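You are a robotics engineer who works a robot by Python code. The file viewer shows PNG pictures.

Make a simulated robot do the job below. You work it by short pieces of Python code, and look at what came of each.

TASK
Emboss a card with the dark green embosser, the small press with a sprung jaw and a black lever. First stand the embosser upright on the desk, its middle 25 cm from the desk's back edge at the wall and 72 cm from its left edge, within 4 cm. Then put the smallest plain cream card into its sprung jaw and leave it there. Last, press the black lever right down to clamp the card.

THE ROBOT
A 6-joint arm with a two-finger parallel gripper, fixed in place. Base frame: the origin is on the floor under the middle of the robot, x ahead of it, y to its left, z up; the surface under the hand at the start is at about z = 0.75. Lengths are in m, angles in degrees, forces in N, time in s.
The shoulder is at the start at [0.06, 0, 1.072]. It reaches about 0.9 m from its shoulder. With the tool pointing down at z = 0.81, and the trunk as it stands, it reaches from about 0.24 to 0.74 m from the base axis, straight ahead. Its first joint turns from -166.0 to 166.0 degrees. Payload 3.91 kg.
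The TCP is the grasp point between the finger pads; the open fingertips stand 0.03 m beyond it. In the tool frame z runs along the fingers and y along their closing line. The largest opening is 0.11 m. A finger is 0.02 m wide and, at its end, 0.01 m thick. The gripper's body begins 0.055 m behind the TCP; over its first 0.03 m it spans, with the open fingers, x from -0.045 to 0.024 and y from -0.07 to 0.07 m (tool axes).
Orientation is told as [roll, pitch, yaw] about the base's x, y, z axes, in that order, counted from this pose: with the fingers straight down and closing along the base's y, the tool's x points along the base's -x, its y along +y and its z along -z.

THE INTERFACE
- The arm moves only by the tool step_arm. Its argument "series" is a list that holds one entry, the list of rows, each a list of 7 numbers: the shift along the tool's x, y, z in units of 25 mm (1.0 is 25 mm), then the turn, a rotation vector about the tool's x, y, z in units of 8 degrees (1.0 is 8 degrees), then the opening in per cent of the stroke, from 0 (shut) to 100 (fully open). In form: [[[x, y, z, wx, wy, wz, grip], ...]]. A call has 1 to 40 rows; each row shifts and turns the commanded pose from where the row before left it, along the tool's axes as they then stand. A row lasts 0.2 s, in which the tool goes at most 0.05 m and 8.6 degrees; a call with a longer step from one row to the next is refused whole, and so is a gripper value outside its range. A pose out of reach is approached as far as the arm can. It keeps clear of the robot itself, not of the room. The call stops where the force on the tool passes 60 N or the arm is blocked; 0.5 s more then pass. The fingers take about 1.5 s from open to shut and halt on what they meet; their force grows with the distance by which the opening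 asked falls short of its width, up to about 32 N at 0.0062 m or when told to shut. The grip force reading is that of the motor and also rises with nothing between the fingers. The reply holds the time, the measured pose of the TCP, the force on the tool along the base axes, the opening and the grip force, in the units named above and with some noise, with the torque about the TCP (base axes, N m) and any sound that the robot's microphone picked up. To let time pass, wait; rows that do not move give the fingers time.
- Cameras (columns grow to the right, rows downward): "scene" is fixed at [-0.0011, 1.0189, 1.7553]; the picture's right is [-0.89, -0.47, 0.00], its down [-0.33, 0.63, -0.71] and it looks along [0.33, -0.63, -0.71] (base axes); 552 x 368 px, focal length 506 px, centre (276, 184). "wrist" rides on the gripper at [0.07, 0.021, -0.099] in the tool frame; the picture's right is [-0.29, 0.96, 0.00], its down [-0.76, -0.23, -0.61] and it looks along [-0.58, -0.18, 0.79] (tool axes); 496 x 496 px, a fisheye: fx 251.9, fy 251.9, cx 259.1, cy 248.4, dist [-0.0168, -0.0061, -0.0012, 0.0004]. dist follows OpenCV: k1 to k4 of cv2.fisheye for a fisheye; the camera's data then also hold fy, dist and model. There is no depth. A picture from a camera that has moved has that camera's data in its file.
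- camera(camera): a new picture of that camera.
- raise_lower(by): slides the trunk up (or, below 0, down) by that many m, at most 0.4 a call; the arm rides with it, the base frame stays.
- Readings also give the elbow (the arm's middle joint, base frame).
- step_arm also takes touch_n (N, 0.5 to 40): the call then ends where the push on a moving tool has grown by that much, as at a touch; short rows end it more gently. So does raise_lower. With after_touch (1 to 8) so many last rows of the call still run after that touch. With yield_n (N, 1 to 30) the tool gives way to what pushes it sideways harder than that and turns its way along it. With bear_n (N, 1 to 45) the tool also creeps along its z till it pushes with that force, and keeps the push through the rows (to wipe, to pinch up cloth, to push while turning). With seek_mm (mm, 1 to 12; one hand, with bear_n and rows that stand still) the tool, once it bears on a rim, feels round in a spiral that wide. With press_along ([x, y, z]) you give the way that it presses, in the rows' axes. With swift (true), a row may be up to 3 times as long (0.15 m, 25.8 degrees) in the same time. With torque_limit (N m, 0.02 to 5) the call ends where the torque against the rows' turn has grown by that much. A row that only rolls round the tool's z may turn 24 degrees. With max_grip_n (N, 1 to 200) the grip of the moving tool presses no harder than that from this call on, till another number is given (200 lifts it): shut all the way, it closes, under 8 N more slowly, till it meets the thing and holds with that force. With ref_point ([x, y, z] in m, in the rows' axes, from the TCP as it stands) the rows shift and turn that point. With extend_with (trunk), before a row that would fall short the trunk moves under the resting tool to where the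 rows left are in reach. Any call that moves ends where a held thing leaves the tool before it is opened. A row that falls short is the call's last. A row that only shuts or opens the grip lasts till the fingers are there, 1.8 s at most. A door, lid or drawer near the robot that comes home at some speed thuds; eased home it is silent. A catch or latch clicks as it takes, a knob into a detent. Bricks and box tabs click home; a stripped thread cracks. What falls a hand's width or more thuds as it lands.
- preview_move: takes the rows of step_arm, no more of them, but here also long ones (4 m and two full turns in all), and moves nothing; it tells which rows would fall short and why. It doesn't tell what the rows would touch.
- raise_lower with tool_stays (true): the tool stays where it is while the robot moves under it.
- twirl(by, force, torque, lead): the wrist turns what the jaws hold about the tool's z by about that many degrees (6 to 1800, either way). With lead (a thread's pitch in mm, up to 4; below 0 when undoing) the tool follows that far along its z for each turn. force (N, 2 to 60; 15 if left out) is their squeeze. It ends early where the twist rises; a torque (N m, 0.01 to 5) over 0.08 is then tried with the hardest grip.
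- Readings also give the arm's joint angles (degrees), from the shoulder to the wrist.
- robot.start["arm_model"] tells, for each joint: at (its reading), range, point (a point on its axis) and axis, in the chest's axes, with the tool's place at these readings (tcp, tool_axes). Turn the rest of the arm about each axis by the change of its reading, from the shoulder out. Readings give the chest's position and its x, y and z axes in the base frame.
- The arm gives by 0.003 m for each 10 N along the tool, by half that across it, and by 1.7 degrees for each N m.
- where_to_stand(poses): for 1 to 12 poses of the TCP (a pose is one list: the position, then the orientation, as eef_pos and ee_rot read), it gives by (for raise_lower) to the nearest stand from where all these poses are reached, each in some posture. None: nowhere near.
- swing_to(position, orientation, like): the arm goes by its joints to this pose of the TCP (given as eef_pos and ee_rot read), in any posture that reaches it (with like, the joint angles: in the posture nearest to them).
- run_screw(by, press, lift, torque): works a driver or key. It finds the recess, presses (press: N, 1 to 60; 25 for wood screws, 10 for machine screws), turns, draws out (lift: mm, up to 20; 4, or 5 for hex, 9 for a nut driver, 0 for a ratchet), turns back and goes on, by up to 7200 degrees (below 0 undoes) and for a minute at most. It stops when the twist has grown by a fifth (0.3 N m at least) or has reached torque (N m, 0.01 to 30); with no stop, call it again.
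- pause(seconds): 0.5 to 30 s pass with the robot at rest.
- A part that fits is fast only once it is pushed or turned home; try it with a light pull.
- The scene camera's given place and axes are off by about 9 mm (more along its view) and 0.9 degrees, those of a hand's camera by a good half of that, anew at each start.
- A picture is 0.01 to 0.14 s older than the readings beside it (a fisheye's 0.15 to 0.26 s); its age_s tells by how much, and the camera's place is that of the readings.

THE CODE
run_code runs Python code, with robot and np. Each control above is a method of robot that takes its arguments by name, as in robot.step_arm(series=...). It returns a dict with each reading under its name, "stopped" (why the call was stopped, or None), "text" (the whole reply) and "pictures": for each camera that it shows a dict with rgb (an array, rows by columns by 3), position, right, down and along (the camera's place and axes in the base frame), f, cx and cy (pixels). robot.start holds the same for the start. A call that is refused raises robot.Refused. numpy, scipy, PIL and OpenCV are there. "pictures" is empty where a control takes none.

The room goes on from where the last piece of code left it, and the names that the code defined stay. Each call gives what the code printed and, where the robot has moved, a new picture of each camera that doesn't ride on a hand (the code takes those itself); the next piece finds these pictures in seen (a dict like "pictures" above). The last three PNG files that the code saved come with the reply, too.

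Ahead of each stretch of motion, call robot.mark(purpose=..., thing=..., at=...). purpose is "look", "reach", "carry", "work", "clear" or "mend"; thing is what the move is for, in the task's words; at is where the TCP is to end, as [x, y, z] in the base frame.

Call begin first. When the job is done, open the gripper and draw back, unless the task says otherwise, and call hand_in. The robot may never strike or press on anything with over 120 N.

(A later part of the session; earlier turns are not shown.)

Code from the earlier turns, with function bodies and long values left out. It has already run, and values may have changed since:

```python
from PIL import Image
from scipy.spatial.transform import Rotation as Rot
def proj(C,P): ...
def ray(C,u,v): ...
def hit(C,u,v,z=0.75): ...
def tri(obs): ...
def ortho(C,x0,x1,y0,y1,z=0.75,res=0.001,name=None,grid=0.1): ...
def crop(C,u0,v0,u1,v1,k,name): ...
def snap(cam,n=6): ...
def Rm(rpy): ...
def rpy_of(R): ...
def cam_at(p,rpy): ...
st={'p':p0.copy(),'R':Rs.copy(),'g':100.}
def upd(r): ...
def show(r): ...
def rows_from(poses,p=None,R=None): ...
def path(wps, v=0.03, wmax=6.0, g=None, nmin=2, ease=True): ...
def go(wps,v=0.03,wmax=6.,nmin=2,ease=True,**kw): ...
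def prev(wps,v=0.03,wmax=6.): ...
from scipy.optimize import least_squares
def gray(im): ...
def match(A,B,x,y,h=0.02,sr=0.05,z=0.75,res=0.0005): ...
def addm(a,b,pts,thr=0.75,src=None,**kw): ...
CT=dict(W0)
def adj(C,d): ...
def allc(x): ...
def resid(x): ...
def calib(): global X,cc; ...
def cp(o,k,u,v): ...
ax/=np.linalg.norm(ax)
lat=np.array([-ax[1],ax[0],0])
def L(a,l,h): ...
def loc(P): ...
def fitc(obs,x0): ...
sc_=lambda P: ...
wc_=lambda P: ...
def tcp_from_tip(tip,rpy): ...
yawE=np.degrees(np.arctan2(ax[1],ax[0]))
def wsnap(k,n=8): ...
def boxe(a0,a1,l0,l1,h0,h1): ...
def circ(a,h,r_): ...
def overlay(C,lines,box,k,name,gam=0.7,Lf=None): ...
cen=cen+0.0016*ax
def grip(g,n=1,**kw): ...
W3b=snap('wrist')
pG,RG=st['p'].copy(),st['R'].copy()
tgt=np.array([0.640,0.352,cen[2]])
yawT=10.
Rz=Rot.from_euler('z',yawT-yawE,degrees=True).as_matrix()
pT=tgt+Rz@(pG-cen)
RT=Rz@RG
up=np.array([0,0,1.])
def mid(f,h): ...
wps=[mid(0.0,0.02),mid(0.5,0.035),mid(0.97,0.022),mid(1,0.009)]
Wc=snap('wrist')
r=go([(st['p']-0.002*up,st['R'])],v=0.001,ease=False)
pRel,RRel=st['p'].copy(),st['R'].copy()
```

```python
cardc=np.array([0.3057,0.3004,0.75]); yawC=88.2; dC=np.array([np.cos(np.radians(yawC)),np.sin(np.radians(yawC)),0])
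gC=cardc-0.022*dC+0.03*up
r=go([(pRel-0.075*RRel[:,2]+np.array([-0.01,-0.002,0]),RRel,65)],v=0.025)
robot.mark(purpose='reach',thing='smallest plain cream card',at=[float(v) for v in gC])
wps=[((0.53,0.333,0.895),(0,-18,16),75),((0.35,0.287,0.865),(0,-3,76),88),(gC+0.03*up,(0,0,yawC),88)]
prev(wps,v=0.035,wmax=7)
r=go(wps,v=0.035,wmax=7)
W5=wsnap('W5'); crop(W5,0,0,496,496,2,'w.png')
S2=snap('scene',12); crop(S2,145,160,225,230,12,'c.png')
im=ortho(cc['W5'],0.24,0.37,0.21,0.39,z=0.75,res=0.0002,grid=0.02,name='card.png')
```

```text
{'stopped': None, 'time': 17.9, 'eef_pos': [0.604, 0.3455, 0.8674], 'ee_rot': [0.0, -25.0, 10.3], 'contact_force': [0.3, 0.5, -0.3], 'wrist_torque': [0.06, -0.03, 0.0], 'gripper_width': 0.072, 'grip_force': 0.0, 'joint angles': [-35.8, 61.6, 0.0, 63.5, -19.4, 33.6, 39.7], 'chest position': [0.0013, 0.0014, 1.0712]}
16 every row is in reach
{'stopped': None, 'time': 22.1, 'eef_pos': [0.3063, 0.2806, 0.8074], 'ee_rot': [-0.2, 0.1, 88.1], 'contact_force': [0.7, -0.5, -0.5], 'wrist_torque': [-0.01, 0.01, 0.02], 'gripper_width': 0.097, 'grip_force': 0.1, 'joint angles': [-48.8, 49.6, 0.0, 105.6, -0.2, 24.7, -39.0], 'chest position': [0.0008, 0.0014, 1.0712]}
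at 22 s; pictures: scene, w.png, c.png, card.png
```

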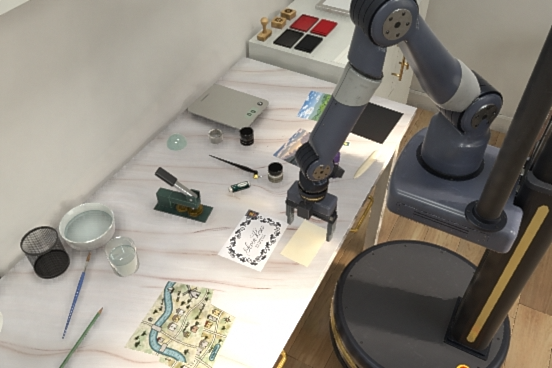

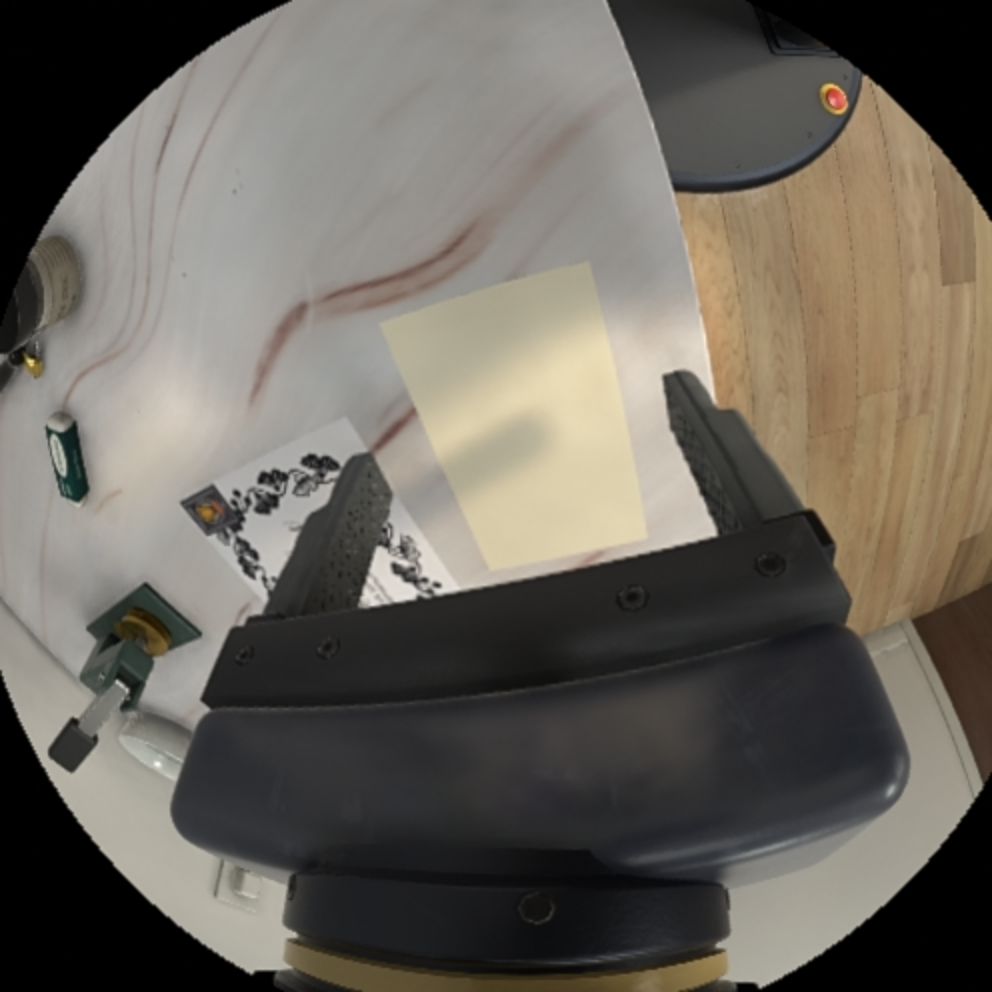

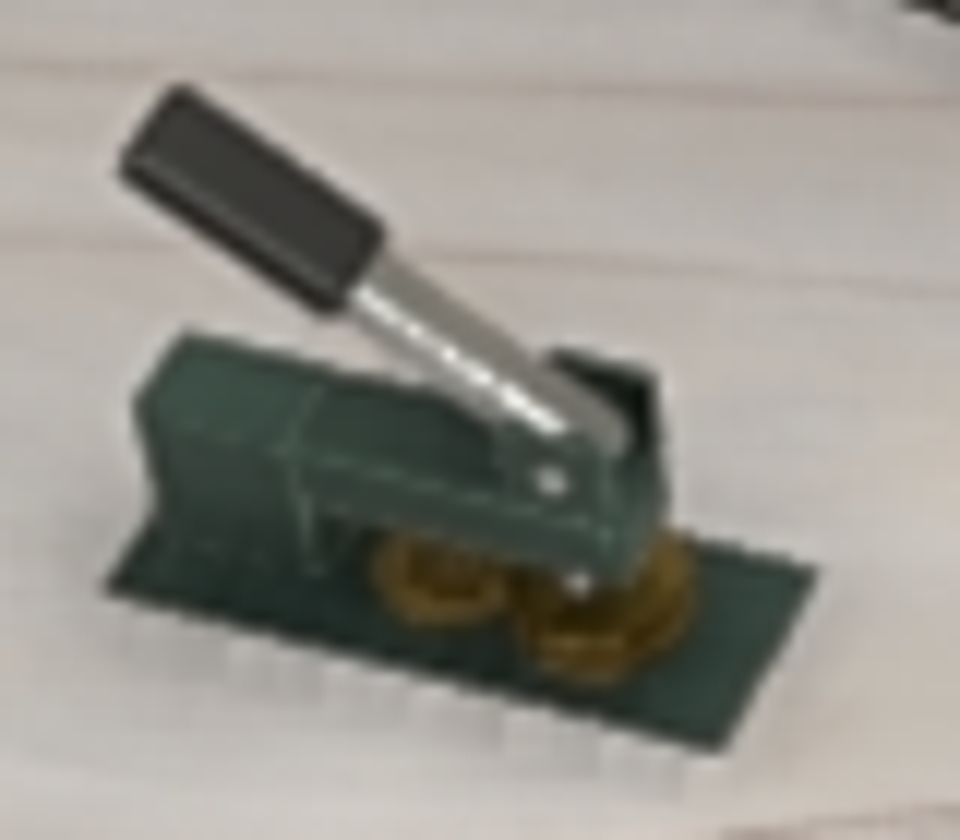

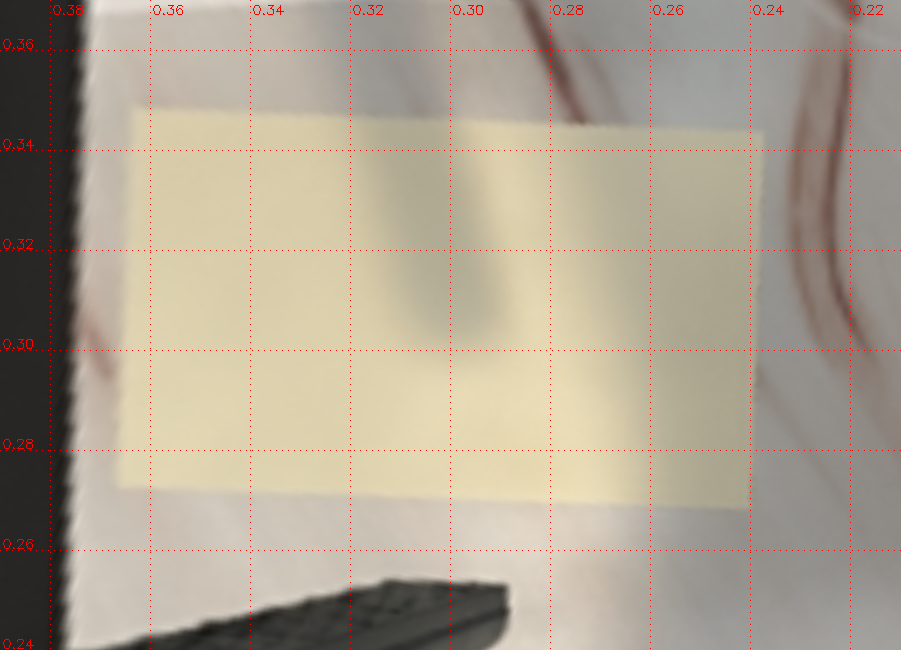

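```python
W5=wsnap('W5',30)
overlay(cc['W5'],[],(35,285,110,355),14,'c.png',gam=0.55);
overlay(cc['W4'],[],(140,45,300,185),7,'c2.png',gam=0.55);
overlay(cc['W4'],[],(170,130,320,290),6,'c3.png',gam=0.55);
```

```text
at 22 s; pictures: c.png, c2.png, c3.png
```

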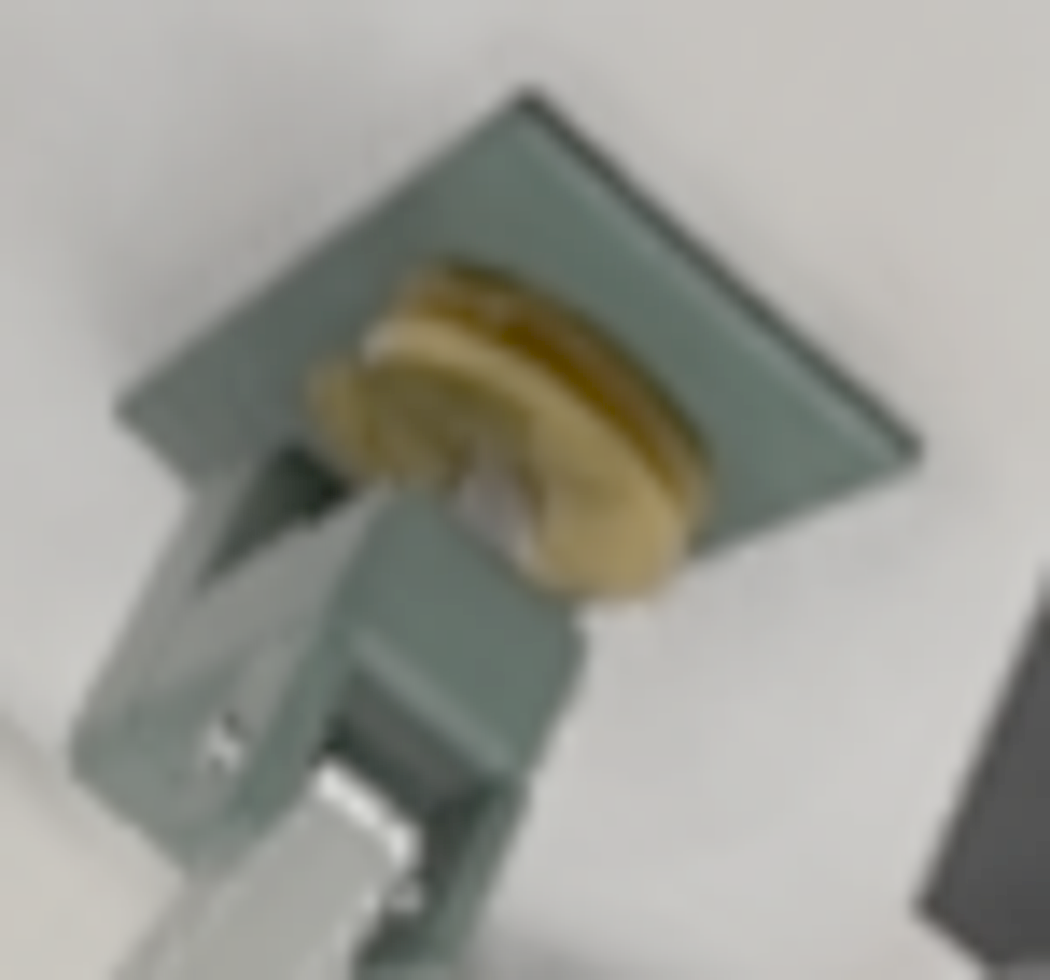

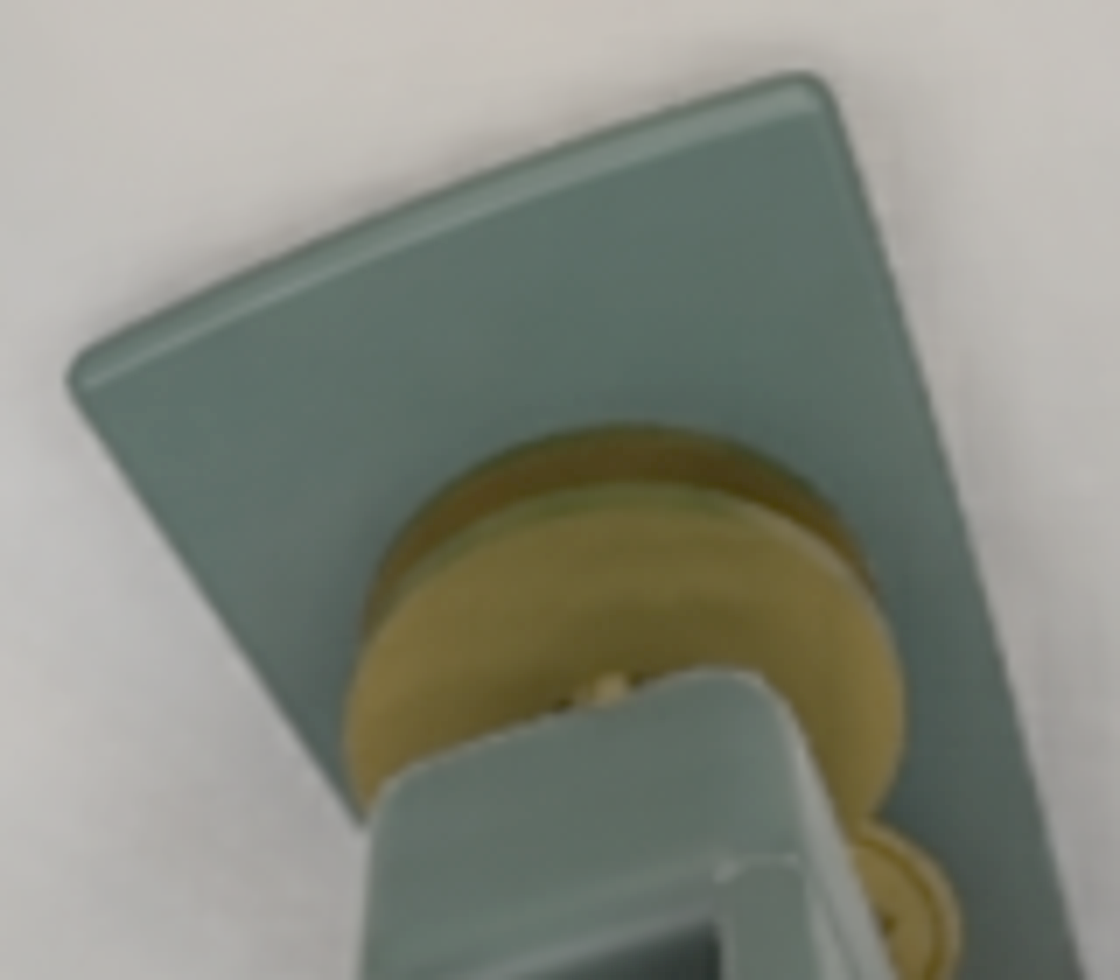

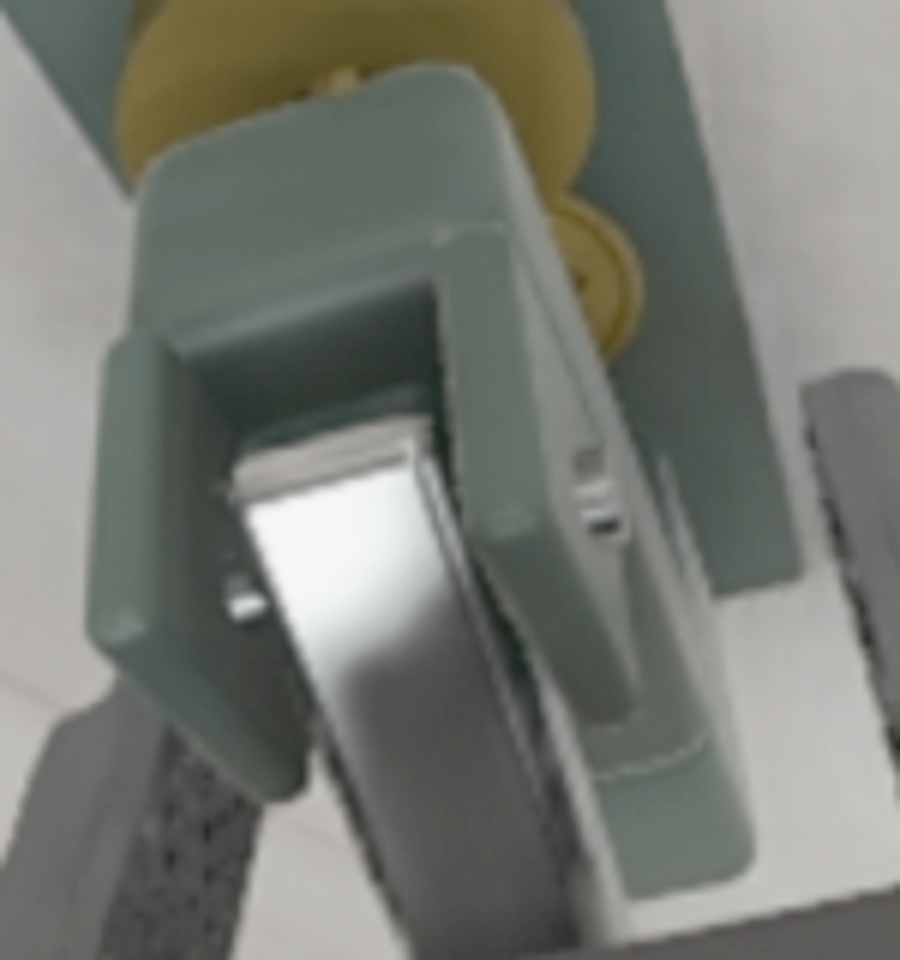

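```python
o4=lambda P:[cp((140,45),7,*p) for p in P]; o5=lambda P:[cp((35,285),14,*p) for p in P]; o4b=lambda P:[cp((170,130),6,*p) for p in P]; oS=lambda P:[cp((145,160),12,*p) for p in P]
OB={'W4':{'fb':o4([(150,322),(300,248),(500,165),(700,98),(770,76)]),'ft':o4([(150,355),(300,280),(500,198),(700,130),(790,104)]),
 'lt':o4([(845,135),(905,330),(965,520),(1025,750),(1085,970)])+o4b([(795,520)]),'rt':o4([(85,425),(180,565),(280,712),(350,815)]),'bt':o4b([(730,597),(780,588)]),
 'd0':o4([(375,590),(425,505),(510,446),(630,420),(740,443),(825,510)]),'d1':o4([(630,438),(510,463),(740,460)]),
 'd2':o4([(375,618),(430,552),(520,498),(630,480),(740,498),(830,553),(880,612)]),'d3':o4([(343,720),(352,775),(520,532),(630,516),(740,532),(905,720),(895,770),(875,810)]),
 'em':o4([(880,822),(920,845),(950,885),(962,930)])},
 'W5':{'fb':o5([(560,108),(700,232),(900,420)]),'ft':o5([(545,145),(700,280),(880,455)]),'rb':o5([(480,122),(300,265),(150,378)]),'lt':o5([(880,483),(720,548)]),'bt':o5([(130,435),(170,475)]),
 'd0':o5([(460,256),(520,275),(600,325),(670,390),(708,455)]),'d1':o5([(450,277),(520,297),(600,350),(665,412)]),'d2':o5([(420,317),(500,340),(590,398),(660,470)]),'d3':o5([(420,352),(500,378),(580,432),(650,510),(600,605),(650,598)]),
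 'em':o5([(335,357),(305,390),(320,435)])},
 'S':{'fb':oS([(740,725),(800,615)]),'lb':oS([(150,608),(400,673),(680,745)]),'bt':oS([(125,558)]),'rt':oS([(720,543),(800,562)]),'em':oS([(372,570),(395,612),(440,627),(490,612)]),'d0':oS([(545,672),(590,688),(635,675)]),'d3':oS([(695,575),(678,540)])}}
def frameL(c,yaw):
    a=np.array([np.cos(yaw),np.sin(yaw),0]); return np.array(c),np.stack([a,[-a[1],a[0],0],[0,0,1]])
def curves(q):
    bl,bw,bt,ad,rd,h1,h2,h3,ae,he,re=q
    t=np.linspace(-1.2,1.2,60); o=np.ones_like(t)
    return {'fb':np.c_[-bl*o,bw*t,0*o],'ft':np.c_[-bl*o,bw*t,bt*o],'bt':np.c_[bl*o,bw*t,bt*o],'lt':np.c_[bl*t,bw*o,bt*o],'rt':np.c_[bl*t,-bw*o,bt*o],'lb':np.c_[bl*t,bw*o,0*o],'rb':np.c_[bl*t,-bw*o,0*o],
     'd0':circ(ad,bt,rd)[0],'d1':circ(ad,h1,rd)[0],'d2':circ(ad,h2,rd)[0],'d3':circ(ad,h3,rd)[0],'em':circ(ae,he,re)[0]}
def sdist(poly,p):
    a=poly[:-1]; d=poly[1:]-a; t=np.clip(((p-a)*d).sum(1)/(d*d).sum(1),0,1); e=p-a-t[:,None]*d; i=np.argmin((e*e).sum(1))
    return np.linalg.norm(e[i])*np.sign(d[i,0]*e[i,1]-d[i,1]*e[i,0])
def fitE():
    keys=list(OB)
    def f(x):
        cv=curves(x[:11]); c,A=frameL(x[11:14],x[14]); r=[]
        for i,k in enumerate(keys):
            d=x[15+6*i:21+6*i]; C=adj(cc[k],d)
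            for n,pts in OB[k].items():
                poly=proj(C,c+cv[n]@A); r+=[sdist(poly,np.array(p))/0.4 for p in pts]
            r+=list(d[:3]/0.0015)+list(d[3:]/np.radians(0.2))
        r+=[(x[0]-0.0745)/0.0005,(x[1]-0.0276)/0.0005]
        return r
    x0=np.r_[0.0745,0.0276,0.004,-0.036,0.02,0.006,0.013,0.017,0,0.008,0.018,0.642,0.352,0.75,np.radians(10.3),np.zeros(6*len(keys))]
    o=least_squares(f,x0,x_scale=0.001,loss='soft_l1'); sd=np.sqrt(np.diag(np.linalg.inv(o.jac.T@o.jac)))
    for n,v,s_ in zip('bl bw bt ad rd h1 h2 h3 ae he re x y z yaw'.split(),o.x,sd): print(n,round(v,4),round(s_,4))
    print(o.cost,len(o.fun),np.degrees(o.x[14])); print(o.x[15:].reshape(-1,6).round(4))
    return o.x,{k:adj(cc[k],o.x[15+6*i:21+6*i]) for i,k in enumerate(keys)}
XE,ce=fitE()
cen,A_=frameL(XE[11:14],XE[14]); ax,lat=A_[0],A_[1]
overlay(ce['W5'],list(curves(XE[:11]).values()),(35,285,110,355),14,'c.png',gam=0.55);
overlay(ce['W4'],list(curves(XE[:11]).values()),(140,45,300,185),7,'c2.png',gam=0.55);
```

```text
bl 0.0734 0.0006
bw 0.0271 0.0002
bt 0.0055 0.0005
ad -0.0349 0.0005
rd 0.0198 0.0002
h1 0.0082 0.0005
h2 0.0138 0.0005
h3 0.0183 0.0005
ae 0.0001 0.0011
he 0.0085 0.0011
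re 0.0181 0.0003
x 0.6406 0.0022
y 0.354 0.0016
z 0.7501 0.0018
yaw 0.1839 0.0041
40.579820315168334 122 10.538479779449494
[[ 0.0011 -0.0007  0.0012 -0.0028 -0.0004 -0.0019]
 [ 0.0004 -0.0003 -0.0018  0.0007 -0.0012  0.0009]
 [ 0.     -0.0002 -0.      0.0019  0.0002 -0.0007]]
at 22 s; pictures: c.png, c2.png
```

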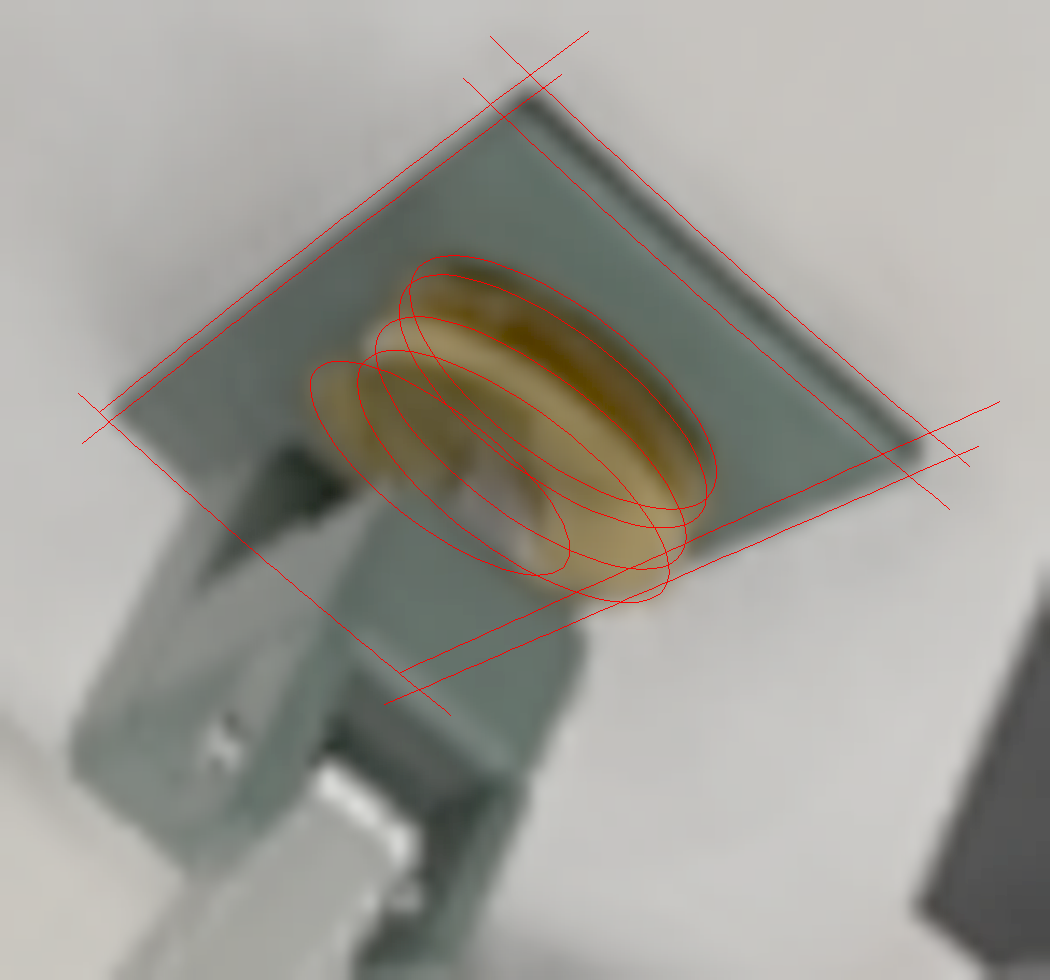

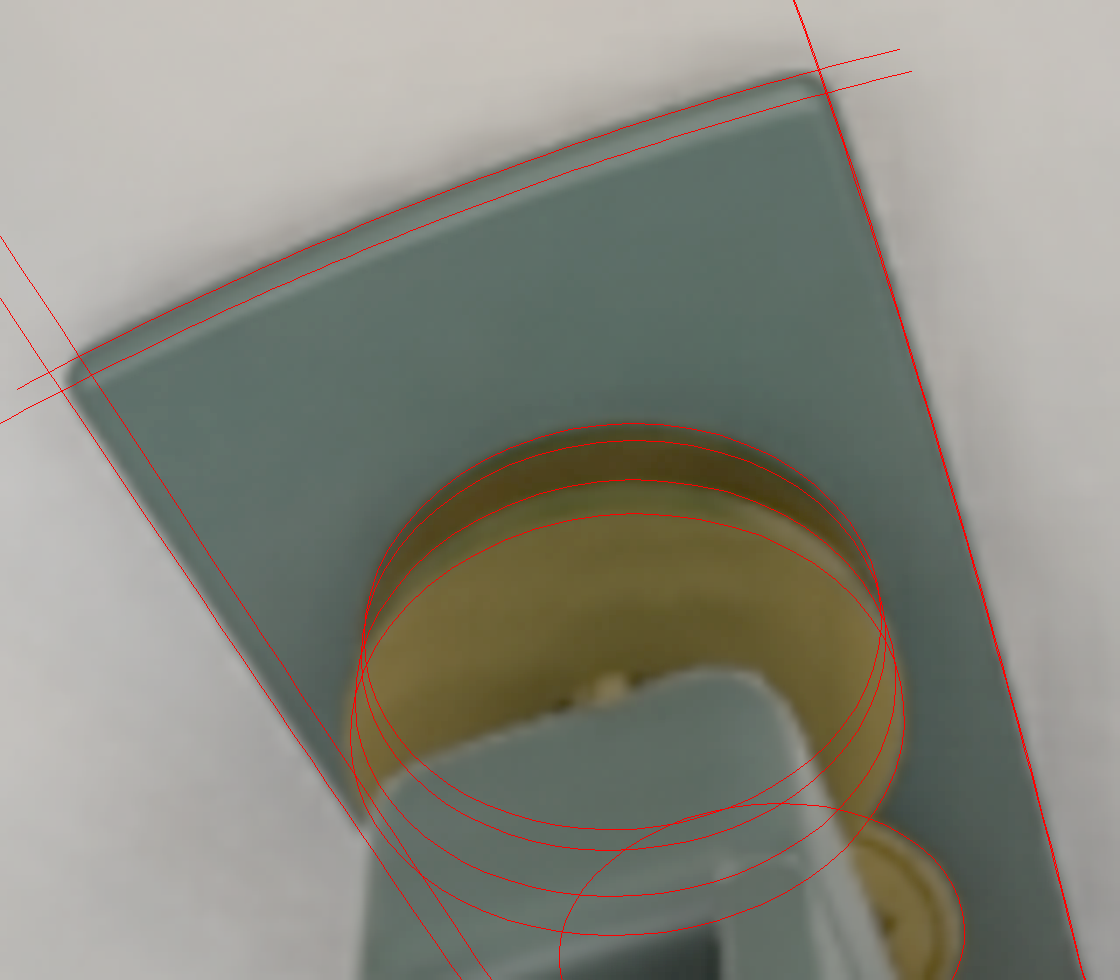

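```python
cardc=np.array([0.3082,0.3022,0.75]); yawC=87.9; dC=np.array([np.cos(np.radians(yawC)),np.sin(np.radians(yawC)),0])
gC=cardc-0.022*dC+0.03*up
robot.mark(purpose='reach',thing='smallest plain cream card',at=[float(v) for v in gC])
RC=Rm((0,0,yawC))
ps=path([(gC+0.005*up,RC,80)],v=0.005,ease=False)+[(gC+(0.005-0.001*i)*up,RC,80) for i in range(1,11)]
r=robot.step_arm(series=[rows_from(ps)],touch_n=3); upd(r); st['g']=80; show(r)
W6=wsnap('W6'); crop(W6,0,0,496,496,2,'w.png')
```

```text
{'stopped': "stopped in row 13: the force on the tool changed by as much as was asked; the commanded pose now lies on the row's line, as far along as the tool got", 'time': 25.2, 'eef_pos': [0.3067, 0.278, 0.7792], 'ee_rot': [0.2, 0.0, 88.0], 'contact_force': [0.3, -0.6, 0.6], 'wrist_torque': [0.0, 0.0, 0.0], 'gripper_width': 0.0867, 'grip_force': 0.1, 'joint angles': [-48.3, 54.2, 0.0, 104.5, 0.8, 21.3, -40.6], 'chest position': [0.0008, 0.0014, 1.0712]}
at 25 s; pictures: scene, w.png
```

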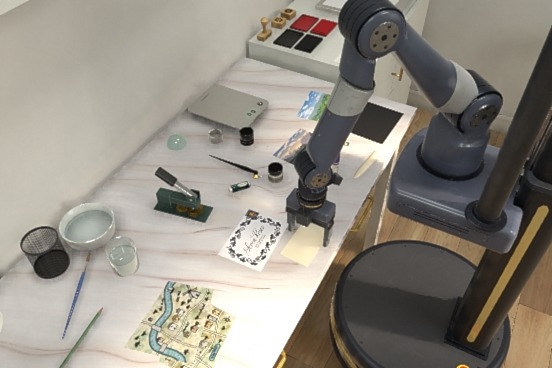

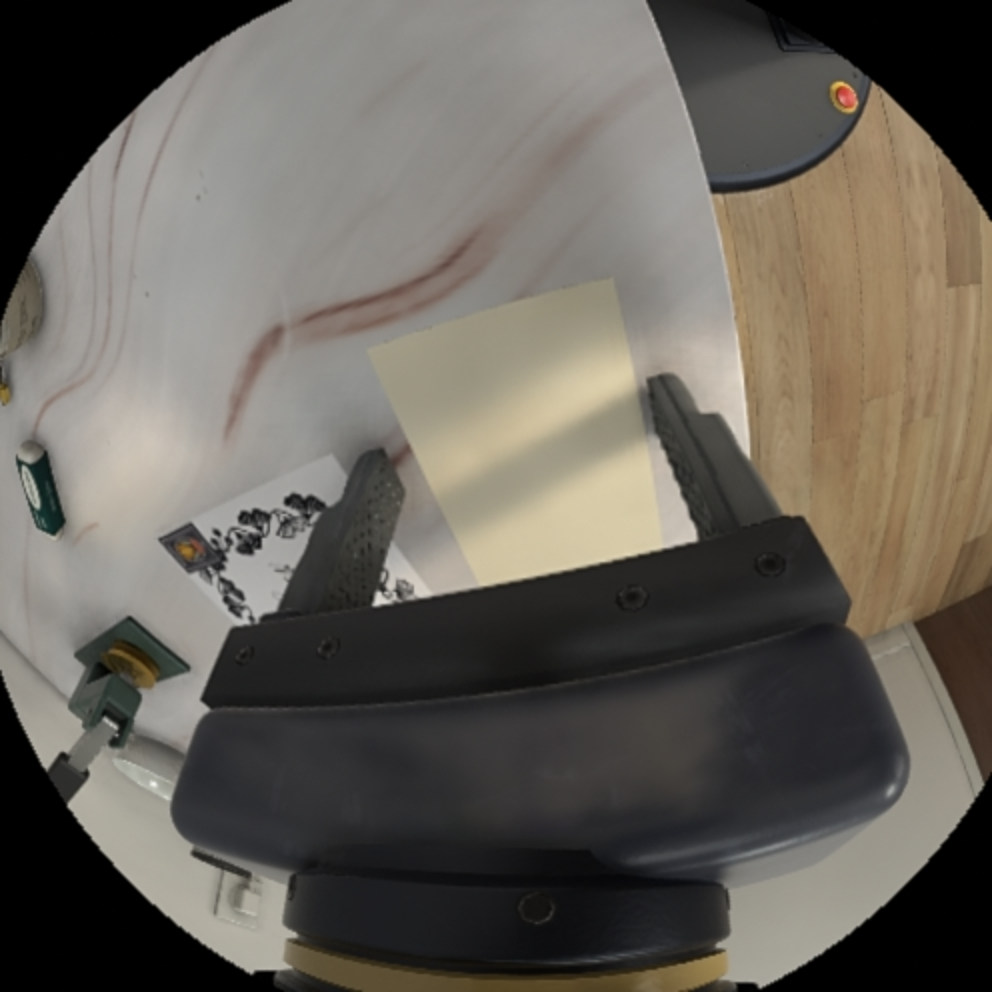

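```python
W6=wsnap('W6',24)
zTouch=st['p'][2]
r=robot.step_arm(series=[[[0,0,0.0013/0.025,0,0,0,80],[0,0,0,0,0,0,80],[0,0,0,0,0,0,80],[0,0,0,0,0,0,80]]]); upd(r); show(r)
```

```text
{'stopped': None, 'time': 26.3, 'eef_pos': [0.3064, 0.2787, 0.7803], 'ee_rot': [0.0, 0.0, 88.0], 'contact_force': [1.4, -0.9, 1.0], 'wrist_torque': [-0.03, -0.08, -0.04], 'gripper_width': 0.0868, 'grip_force': 0.0, 'joint angles': [-48.5, 54.2, 0.0, 104.6, 0.1, 21.2, -39.6], 'chest position': [0.0008, 0.0013, 1.0712]}
at 26 s; pictures: scene
```

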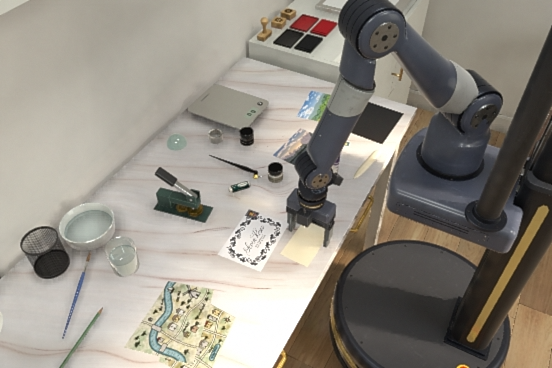

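```python
r=robot.step_arm(series=[[[0,0,0.0012/0.025,0,0,0,80],[0,0,0,0,0,0,80],[0,0,0,0,0,0,80],[0,0,0,0,0,0,80]]]); upd(r); show(r)
def cop(r):
    F=np.array(r['contact_force']); T=np.array(r['wrist_torque']); print('centre of pressure x,y',(-0.03*F[0]-T[1])/F[2],(T[0]-0.03*F[1])/F[2])
cop(r)
```

```text
{'stopped': None, 'time': 27.3, 'eef_pos': [0.3065, 0.2789, 0.7803], 'ee_rot': [0.0, 0.0, 88.0], 'contact_force': [-2.9, 0.0, 5.2], 'wrist_torque': [0.01, -0.14, 0.02], 'gripper_width': 0.0866, 'grip_force': 0.0, 'joint angles': [-48.5, 54.2, 0.0, 104.5, 0.1, 21.2, -39.6], 'chest position': [-0.0004, 0.0013, 1.0719]}
centre of pressure x,y 0.043653846153846154 0.001923076923076923
at 27 s; pictures: scene
```

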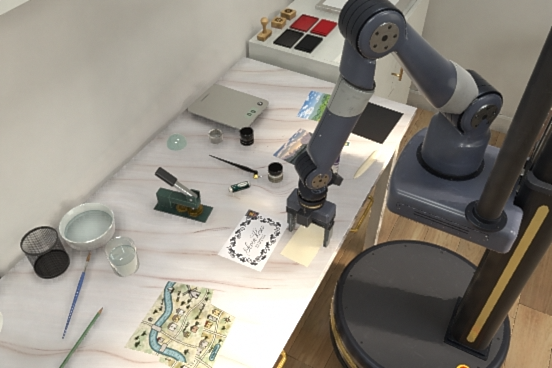

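```python
r=robot.step_arm(series=[[[0,0,0,0.35/8,0,0,80],[0,0,0,0,0,0,80],[0,0,0,0,0,0,80],[0,0,0,0,0,0,80]]]); upd(r); show(r); cop(r)
```

```text
{'stopped': None, 'time': 28.1, 'eef_pos': [0.3065, 0.2791, 0.7804], 'ee_rot': [-0.2, 0.0, 88.1], 'contact_force': [3.0, -1.3, 6.2], 'wrist_torque': [-0.06, 0.16, 0.05], 'gripper_width': 0.0866, 'grip_force': 0.0, 'joint angles': [-48.6, 54.2, 0.0, 104.6, -0.1, 21.0, -39.4], 'chest position': [-0.0, 0.0011, 1.0719]}
centre of pressure x,y -0.04032258064516129 -0.003387096774193548
at 28 s; pictures: scene
```

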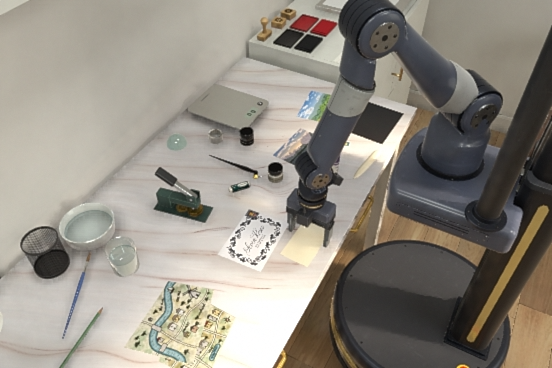

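```python
r=robot.step_arm(series=[[[0,0,-0.0003/0.025,-0.15/8,0,0,77],[0,0,0,0,0,0,73],[0,0,0,0,0,0,69],[0,0,0,0,0,0,65],[0,0,0,0,0,0,65],[0,0,0,0,0,0,65]]],max_grip_n=12); upd(r); st['g']=65; show(r); cop(r)
W7=wsnap('W7',24); crop(W7,130,110,400,330,4,'w.png')
```

```text
{'stopped': None, 'time': 34.7, 'eef_pos': [0.3068, 0.2785, 0.7803], 'ee_rot': [0.0, -0.1, 88.0], 'contact_force': [-1.2, 0.5, 1.6], 'wrist_torque': [-0.01, -0.01, 0.01], 'gripper_width': 0.072, 'grip_force': 0.5, 'joint angles': [-48.4, 54.2, 0.0, 104.6, 0.3, 21.1, -39.9], 'chest position': [-0.0001, 0.0014, 1.0719]}
centre of pressure x,y 0.028749999999999998 -0.015625
at 35 s; pictures: scene, w.png
```

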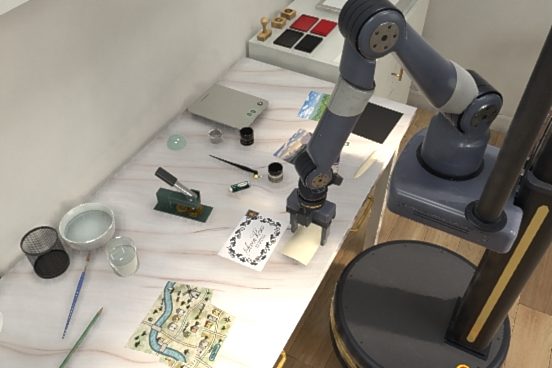

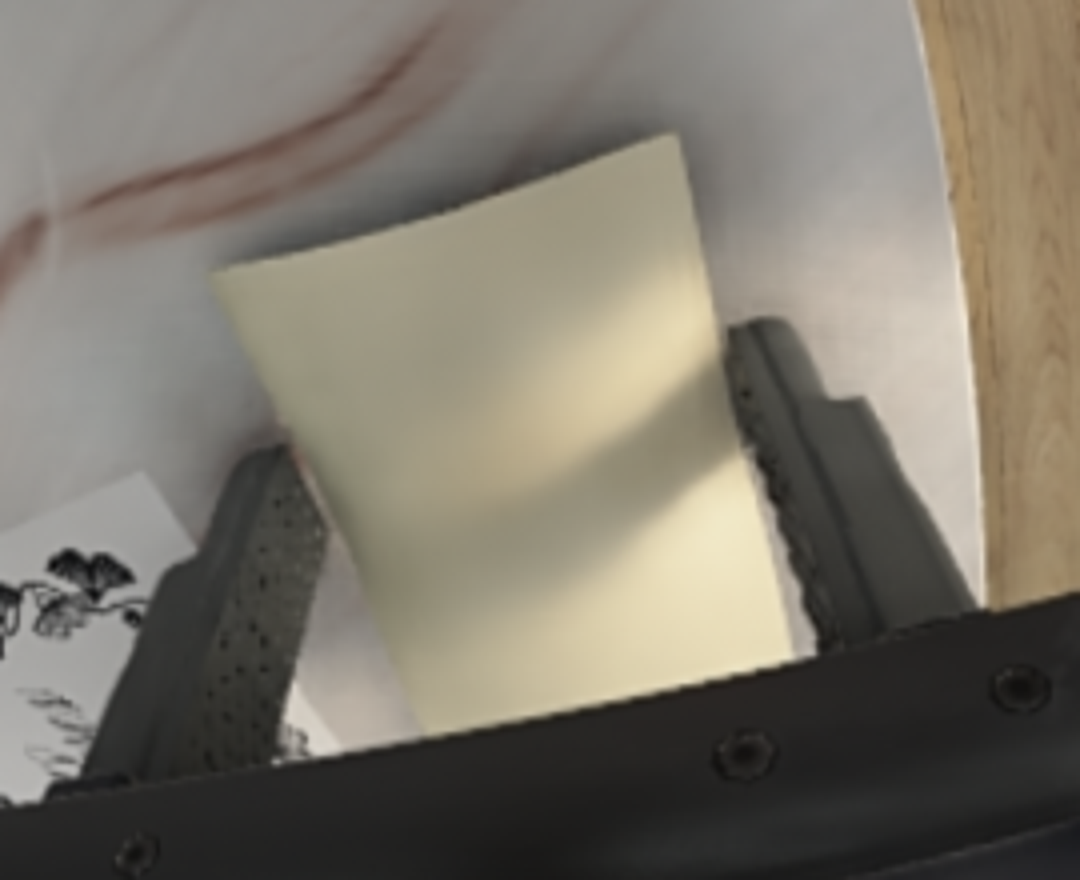

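```python
S3=snap('scene',40); cS3=adj(S3,X[6:12]); cS2=adj(S2,X[6:12]); cS1=cc['S']
a_=overlay(cS1,[],(272,205,342,275),10,None,gam=2.0); b_=overlay(cS3,[],(272,205,342,275),10,None,gam=2.0)
Image.fromarray(np.hstack([a_,b_])).save('c.png')
cT=adj(CT,X[:6])
def toolcam(C): D=dict(cT); D['rgb']=C['rgb']; return D
def hitp(C,u,v,n,d):
    q=ray(C,u,v); n=np.array(n,float); return C['position']+q*(d-n@C['position'])/(n@q)
o7=lambda P:[cp((130,110),4,*p) for p in P]
for p in o7([(210,272),(678,130),(275,410),(345,545),(420,735),(718,320),(750,460),(792,655)]): print(hit(cT,*p,0.0295).round(4))
print('flat',[hit(cT,*p,0.0295).round(4) for p in [(183,174.3),(306,138.5)]])
for p in o7([(260,263),(330,245),(400,226),(450,211),(520,186),(600,156)]): print(hitp(cT,*p,(1,0,0),0.039).round(4))
```

```text
[ 0.0416 -0.0357  0.0295]
[0.042  0.0359 0.0295]
[ 0.0163 -0.0355  0.0295]
[-0.0121 -0.0347  0.0295]
[-0.0612 -0.0388  0.0295]
[0.0117 0.0352 0.0295]
[-0.0145  0.0357  0.0295]
[-0.0606  0.0373  0.0295]
flat [array([ 0.0433, -0.0342,  0.0295]), array([0.0431, 0.0402, 0.0295])]
[ 0.039  -0.0295  0.0343]
[ 0.039  -0.0171  0.0312]
[ 0.039  -0.0058  0.0296]
[0.039  0.0018 0.0296]
[0.039  0.0122 0.0322]
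[0.039  0.0244 0.037 ]
at 35 s; pictures: c.png
```

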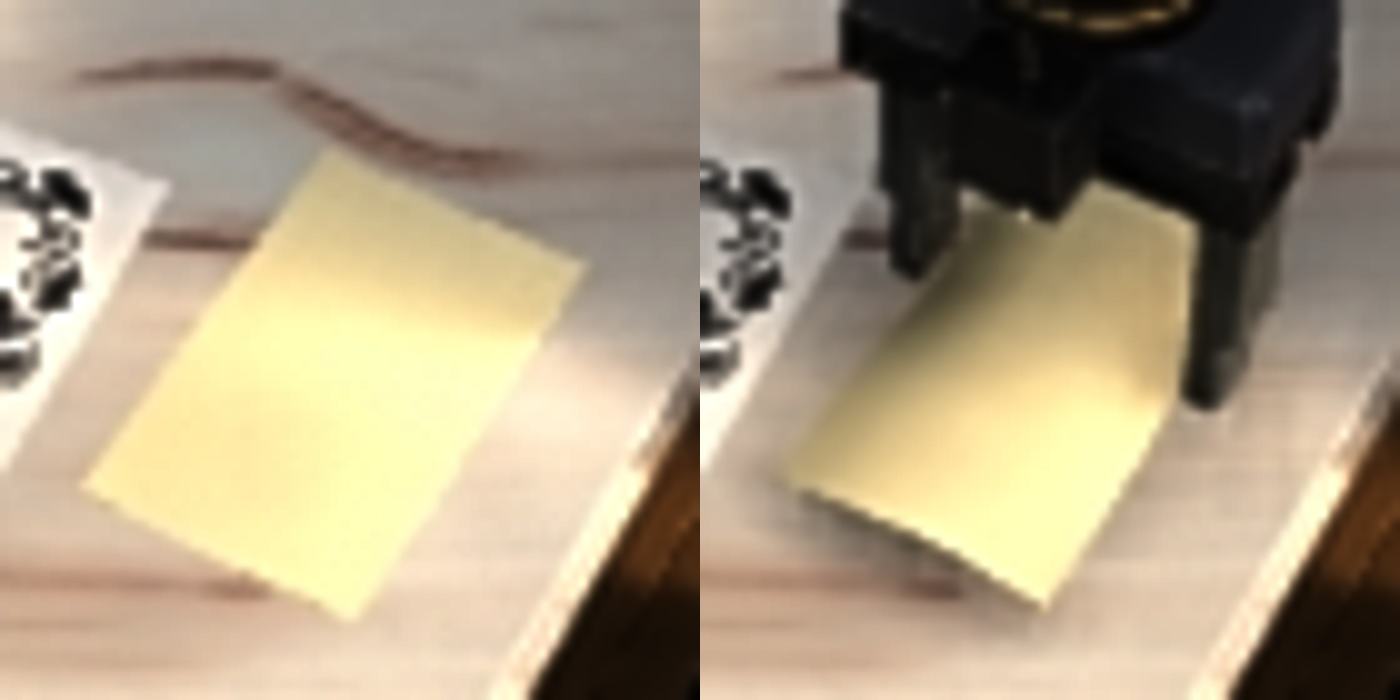

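```python
yawE2=np.degrees(XE[14]); zT=0.7803
entry=L(-0.175,0,0); entry[2]=zT+0.015
robot.mark(purpose='carry',thing='smallest plain cream card',at=[float(v) for v in L(-0.064,0,0.033)])
r=go([(st['p']+np.array([0.004,0.001,0.025]),st['R'])],v=0.006)
W8=wsnap('W8',24); crop(W8,130,110,400,330,4,'w.png')
S4=snap('scene',30); overlay(adj(S4,X[6:12]),[],(267,195,347,275),10,'c.png',gam=2.0);
```

```text
{'stopped': None, 'time': 36.4, 'eef_pos': [0.3102, 0.2796, 0.8028], 'ee_rot': [0.0, -0.1, 88.0], 'contact_force': [0.6, 0.4, -0.2], 'wrist_torque': [-0.01, 0.03, 0.04], 'gripper_width': 0.072, 'grip_force': 0.1, 'joint angles': [-48.2, 50.6, 0.0, 104.9, 0.3, 24.4, -40.1], 'chest position': [-0.0001, 0.0014, 1.0719]}
at 36 s; pictures: scene, w.png, c.png
```

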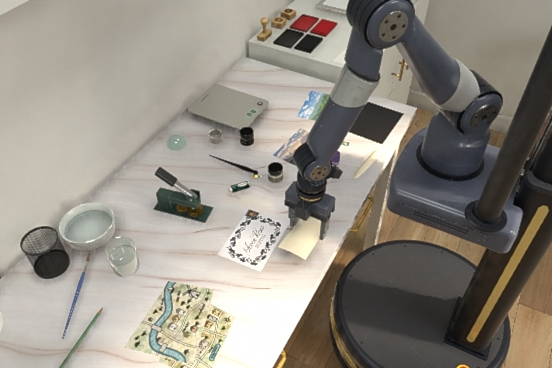

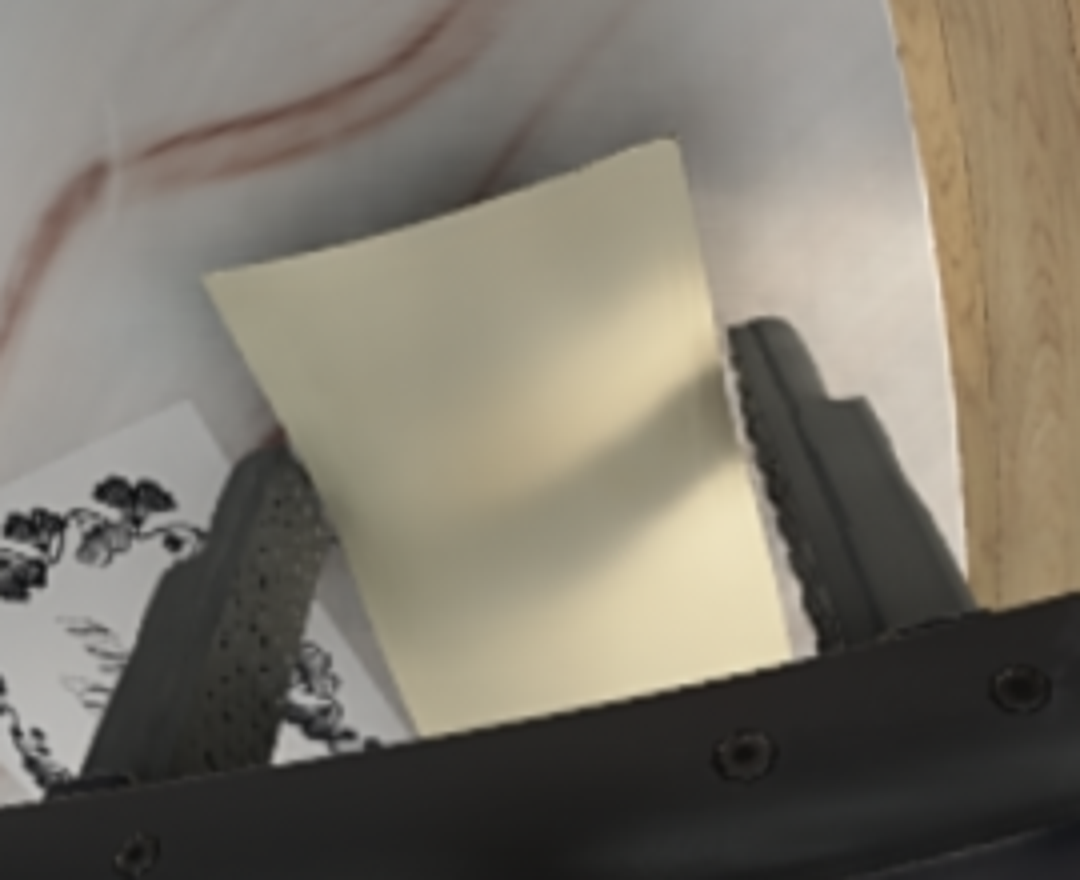

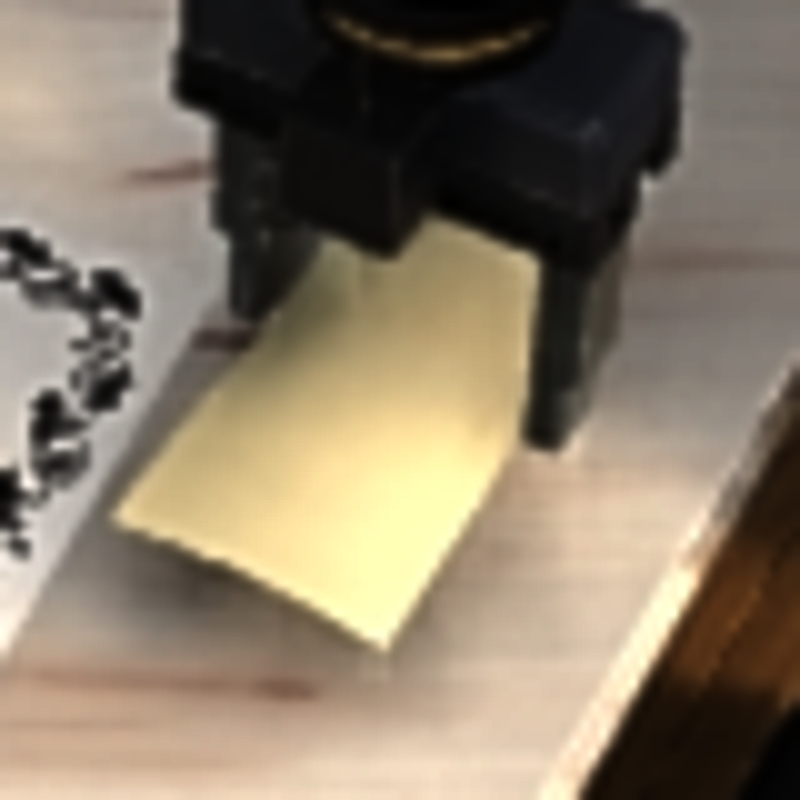

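```python
pose4=(st['p'].copy(),st['R'].copy())
entry=L(-0.165,0,0); entry[2]=zT+0.014
r=go([((0.40,0.305,zT+0.03),(0,0,40)),(entry,(0,0,yawE2))],v=0.014,wmax=5)
pose5=(st['p'].copy(),st['R'].copy())
W9=wsnap('W9',24); crop(W9,130,110,400,330,4,'w.png')
S5=snap('scene',40); overlay(adj(S5,X[6:12]),[],(170,170,270,245),12,'c.png',gam=1.0);
print(loc(st['p']))
```

```text
{'stopped': None, 'time': 40.5, 'eef_pos': [0.4795, 0.3247, 0.7951], 'ee_rot': [-0.1, -0.5, 10.5], 'contact_force': [0.3, -0.2, 0.0], 'wrist_torque': [0.03, -0.01, -0.02], 'gripper_width': 0.072, 'grip_force': 0.7, 'joint angles': [-37.8, 63.6, 0.0, 71.6, -0.4, 44.3, 27.4], 'chest position': [0.0012, 0.0009, 1.0721]}
[-0.1638  0.0006  0.045 ]
at 40 s; pictures: scene, w.png, c.png
```

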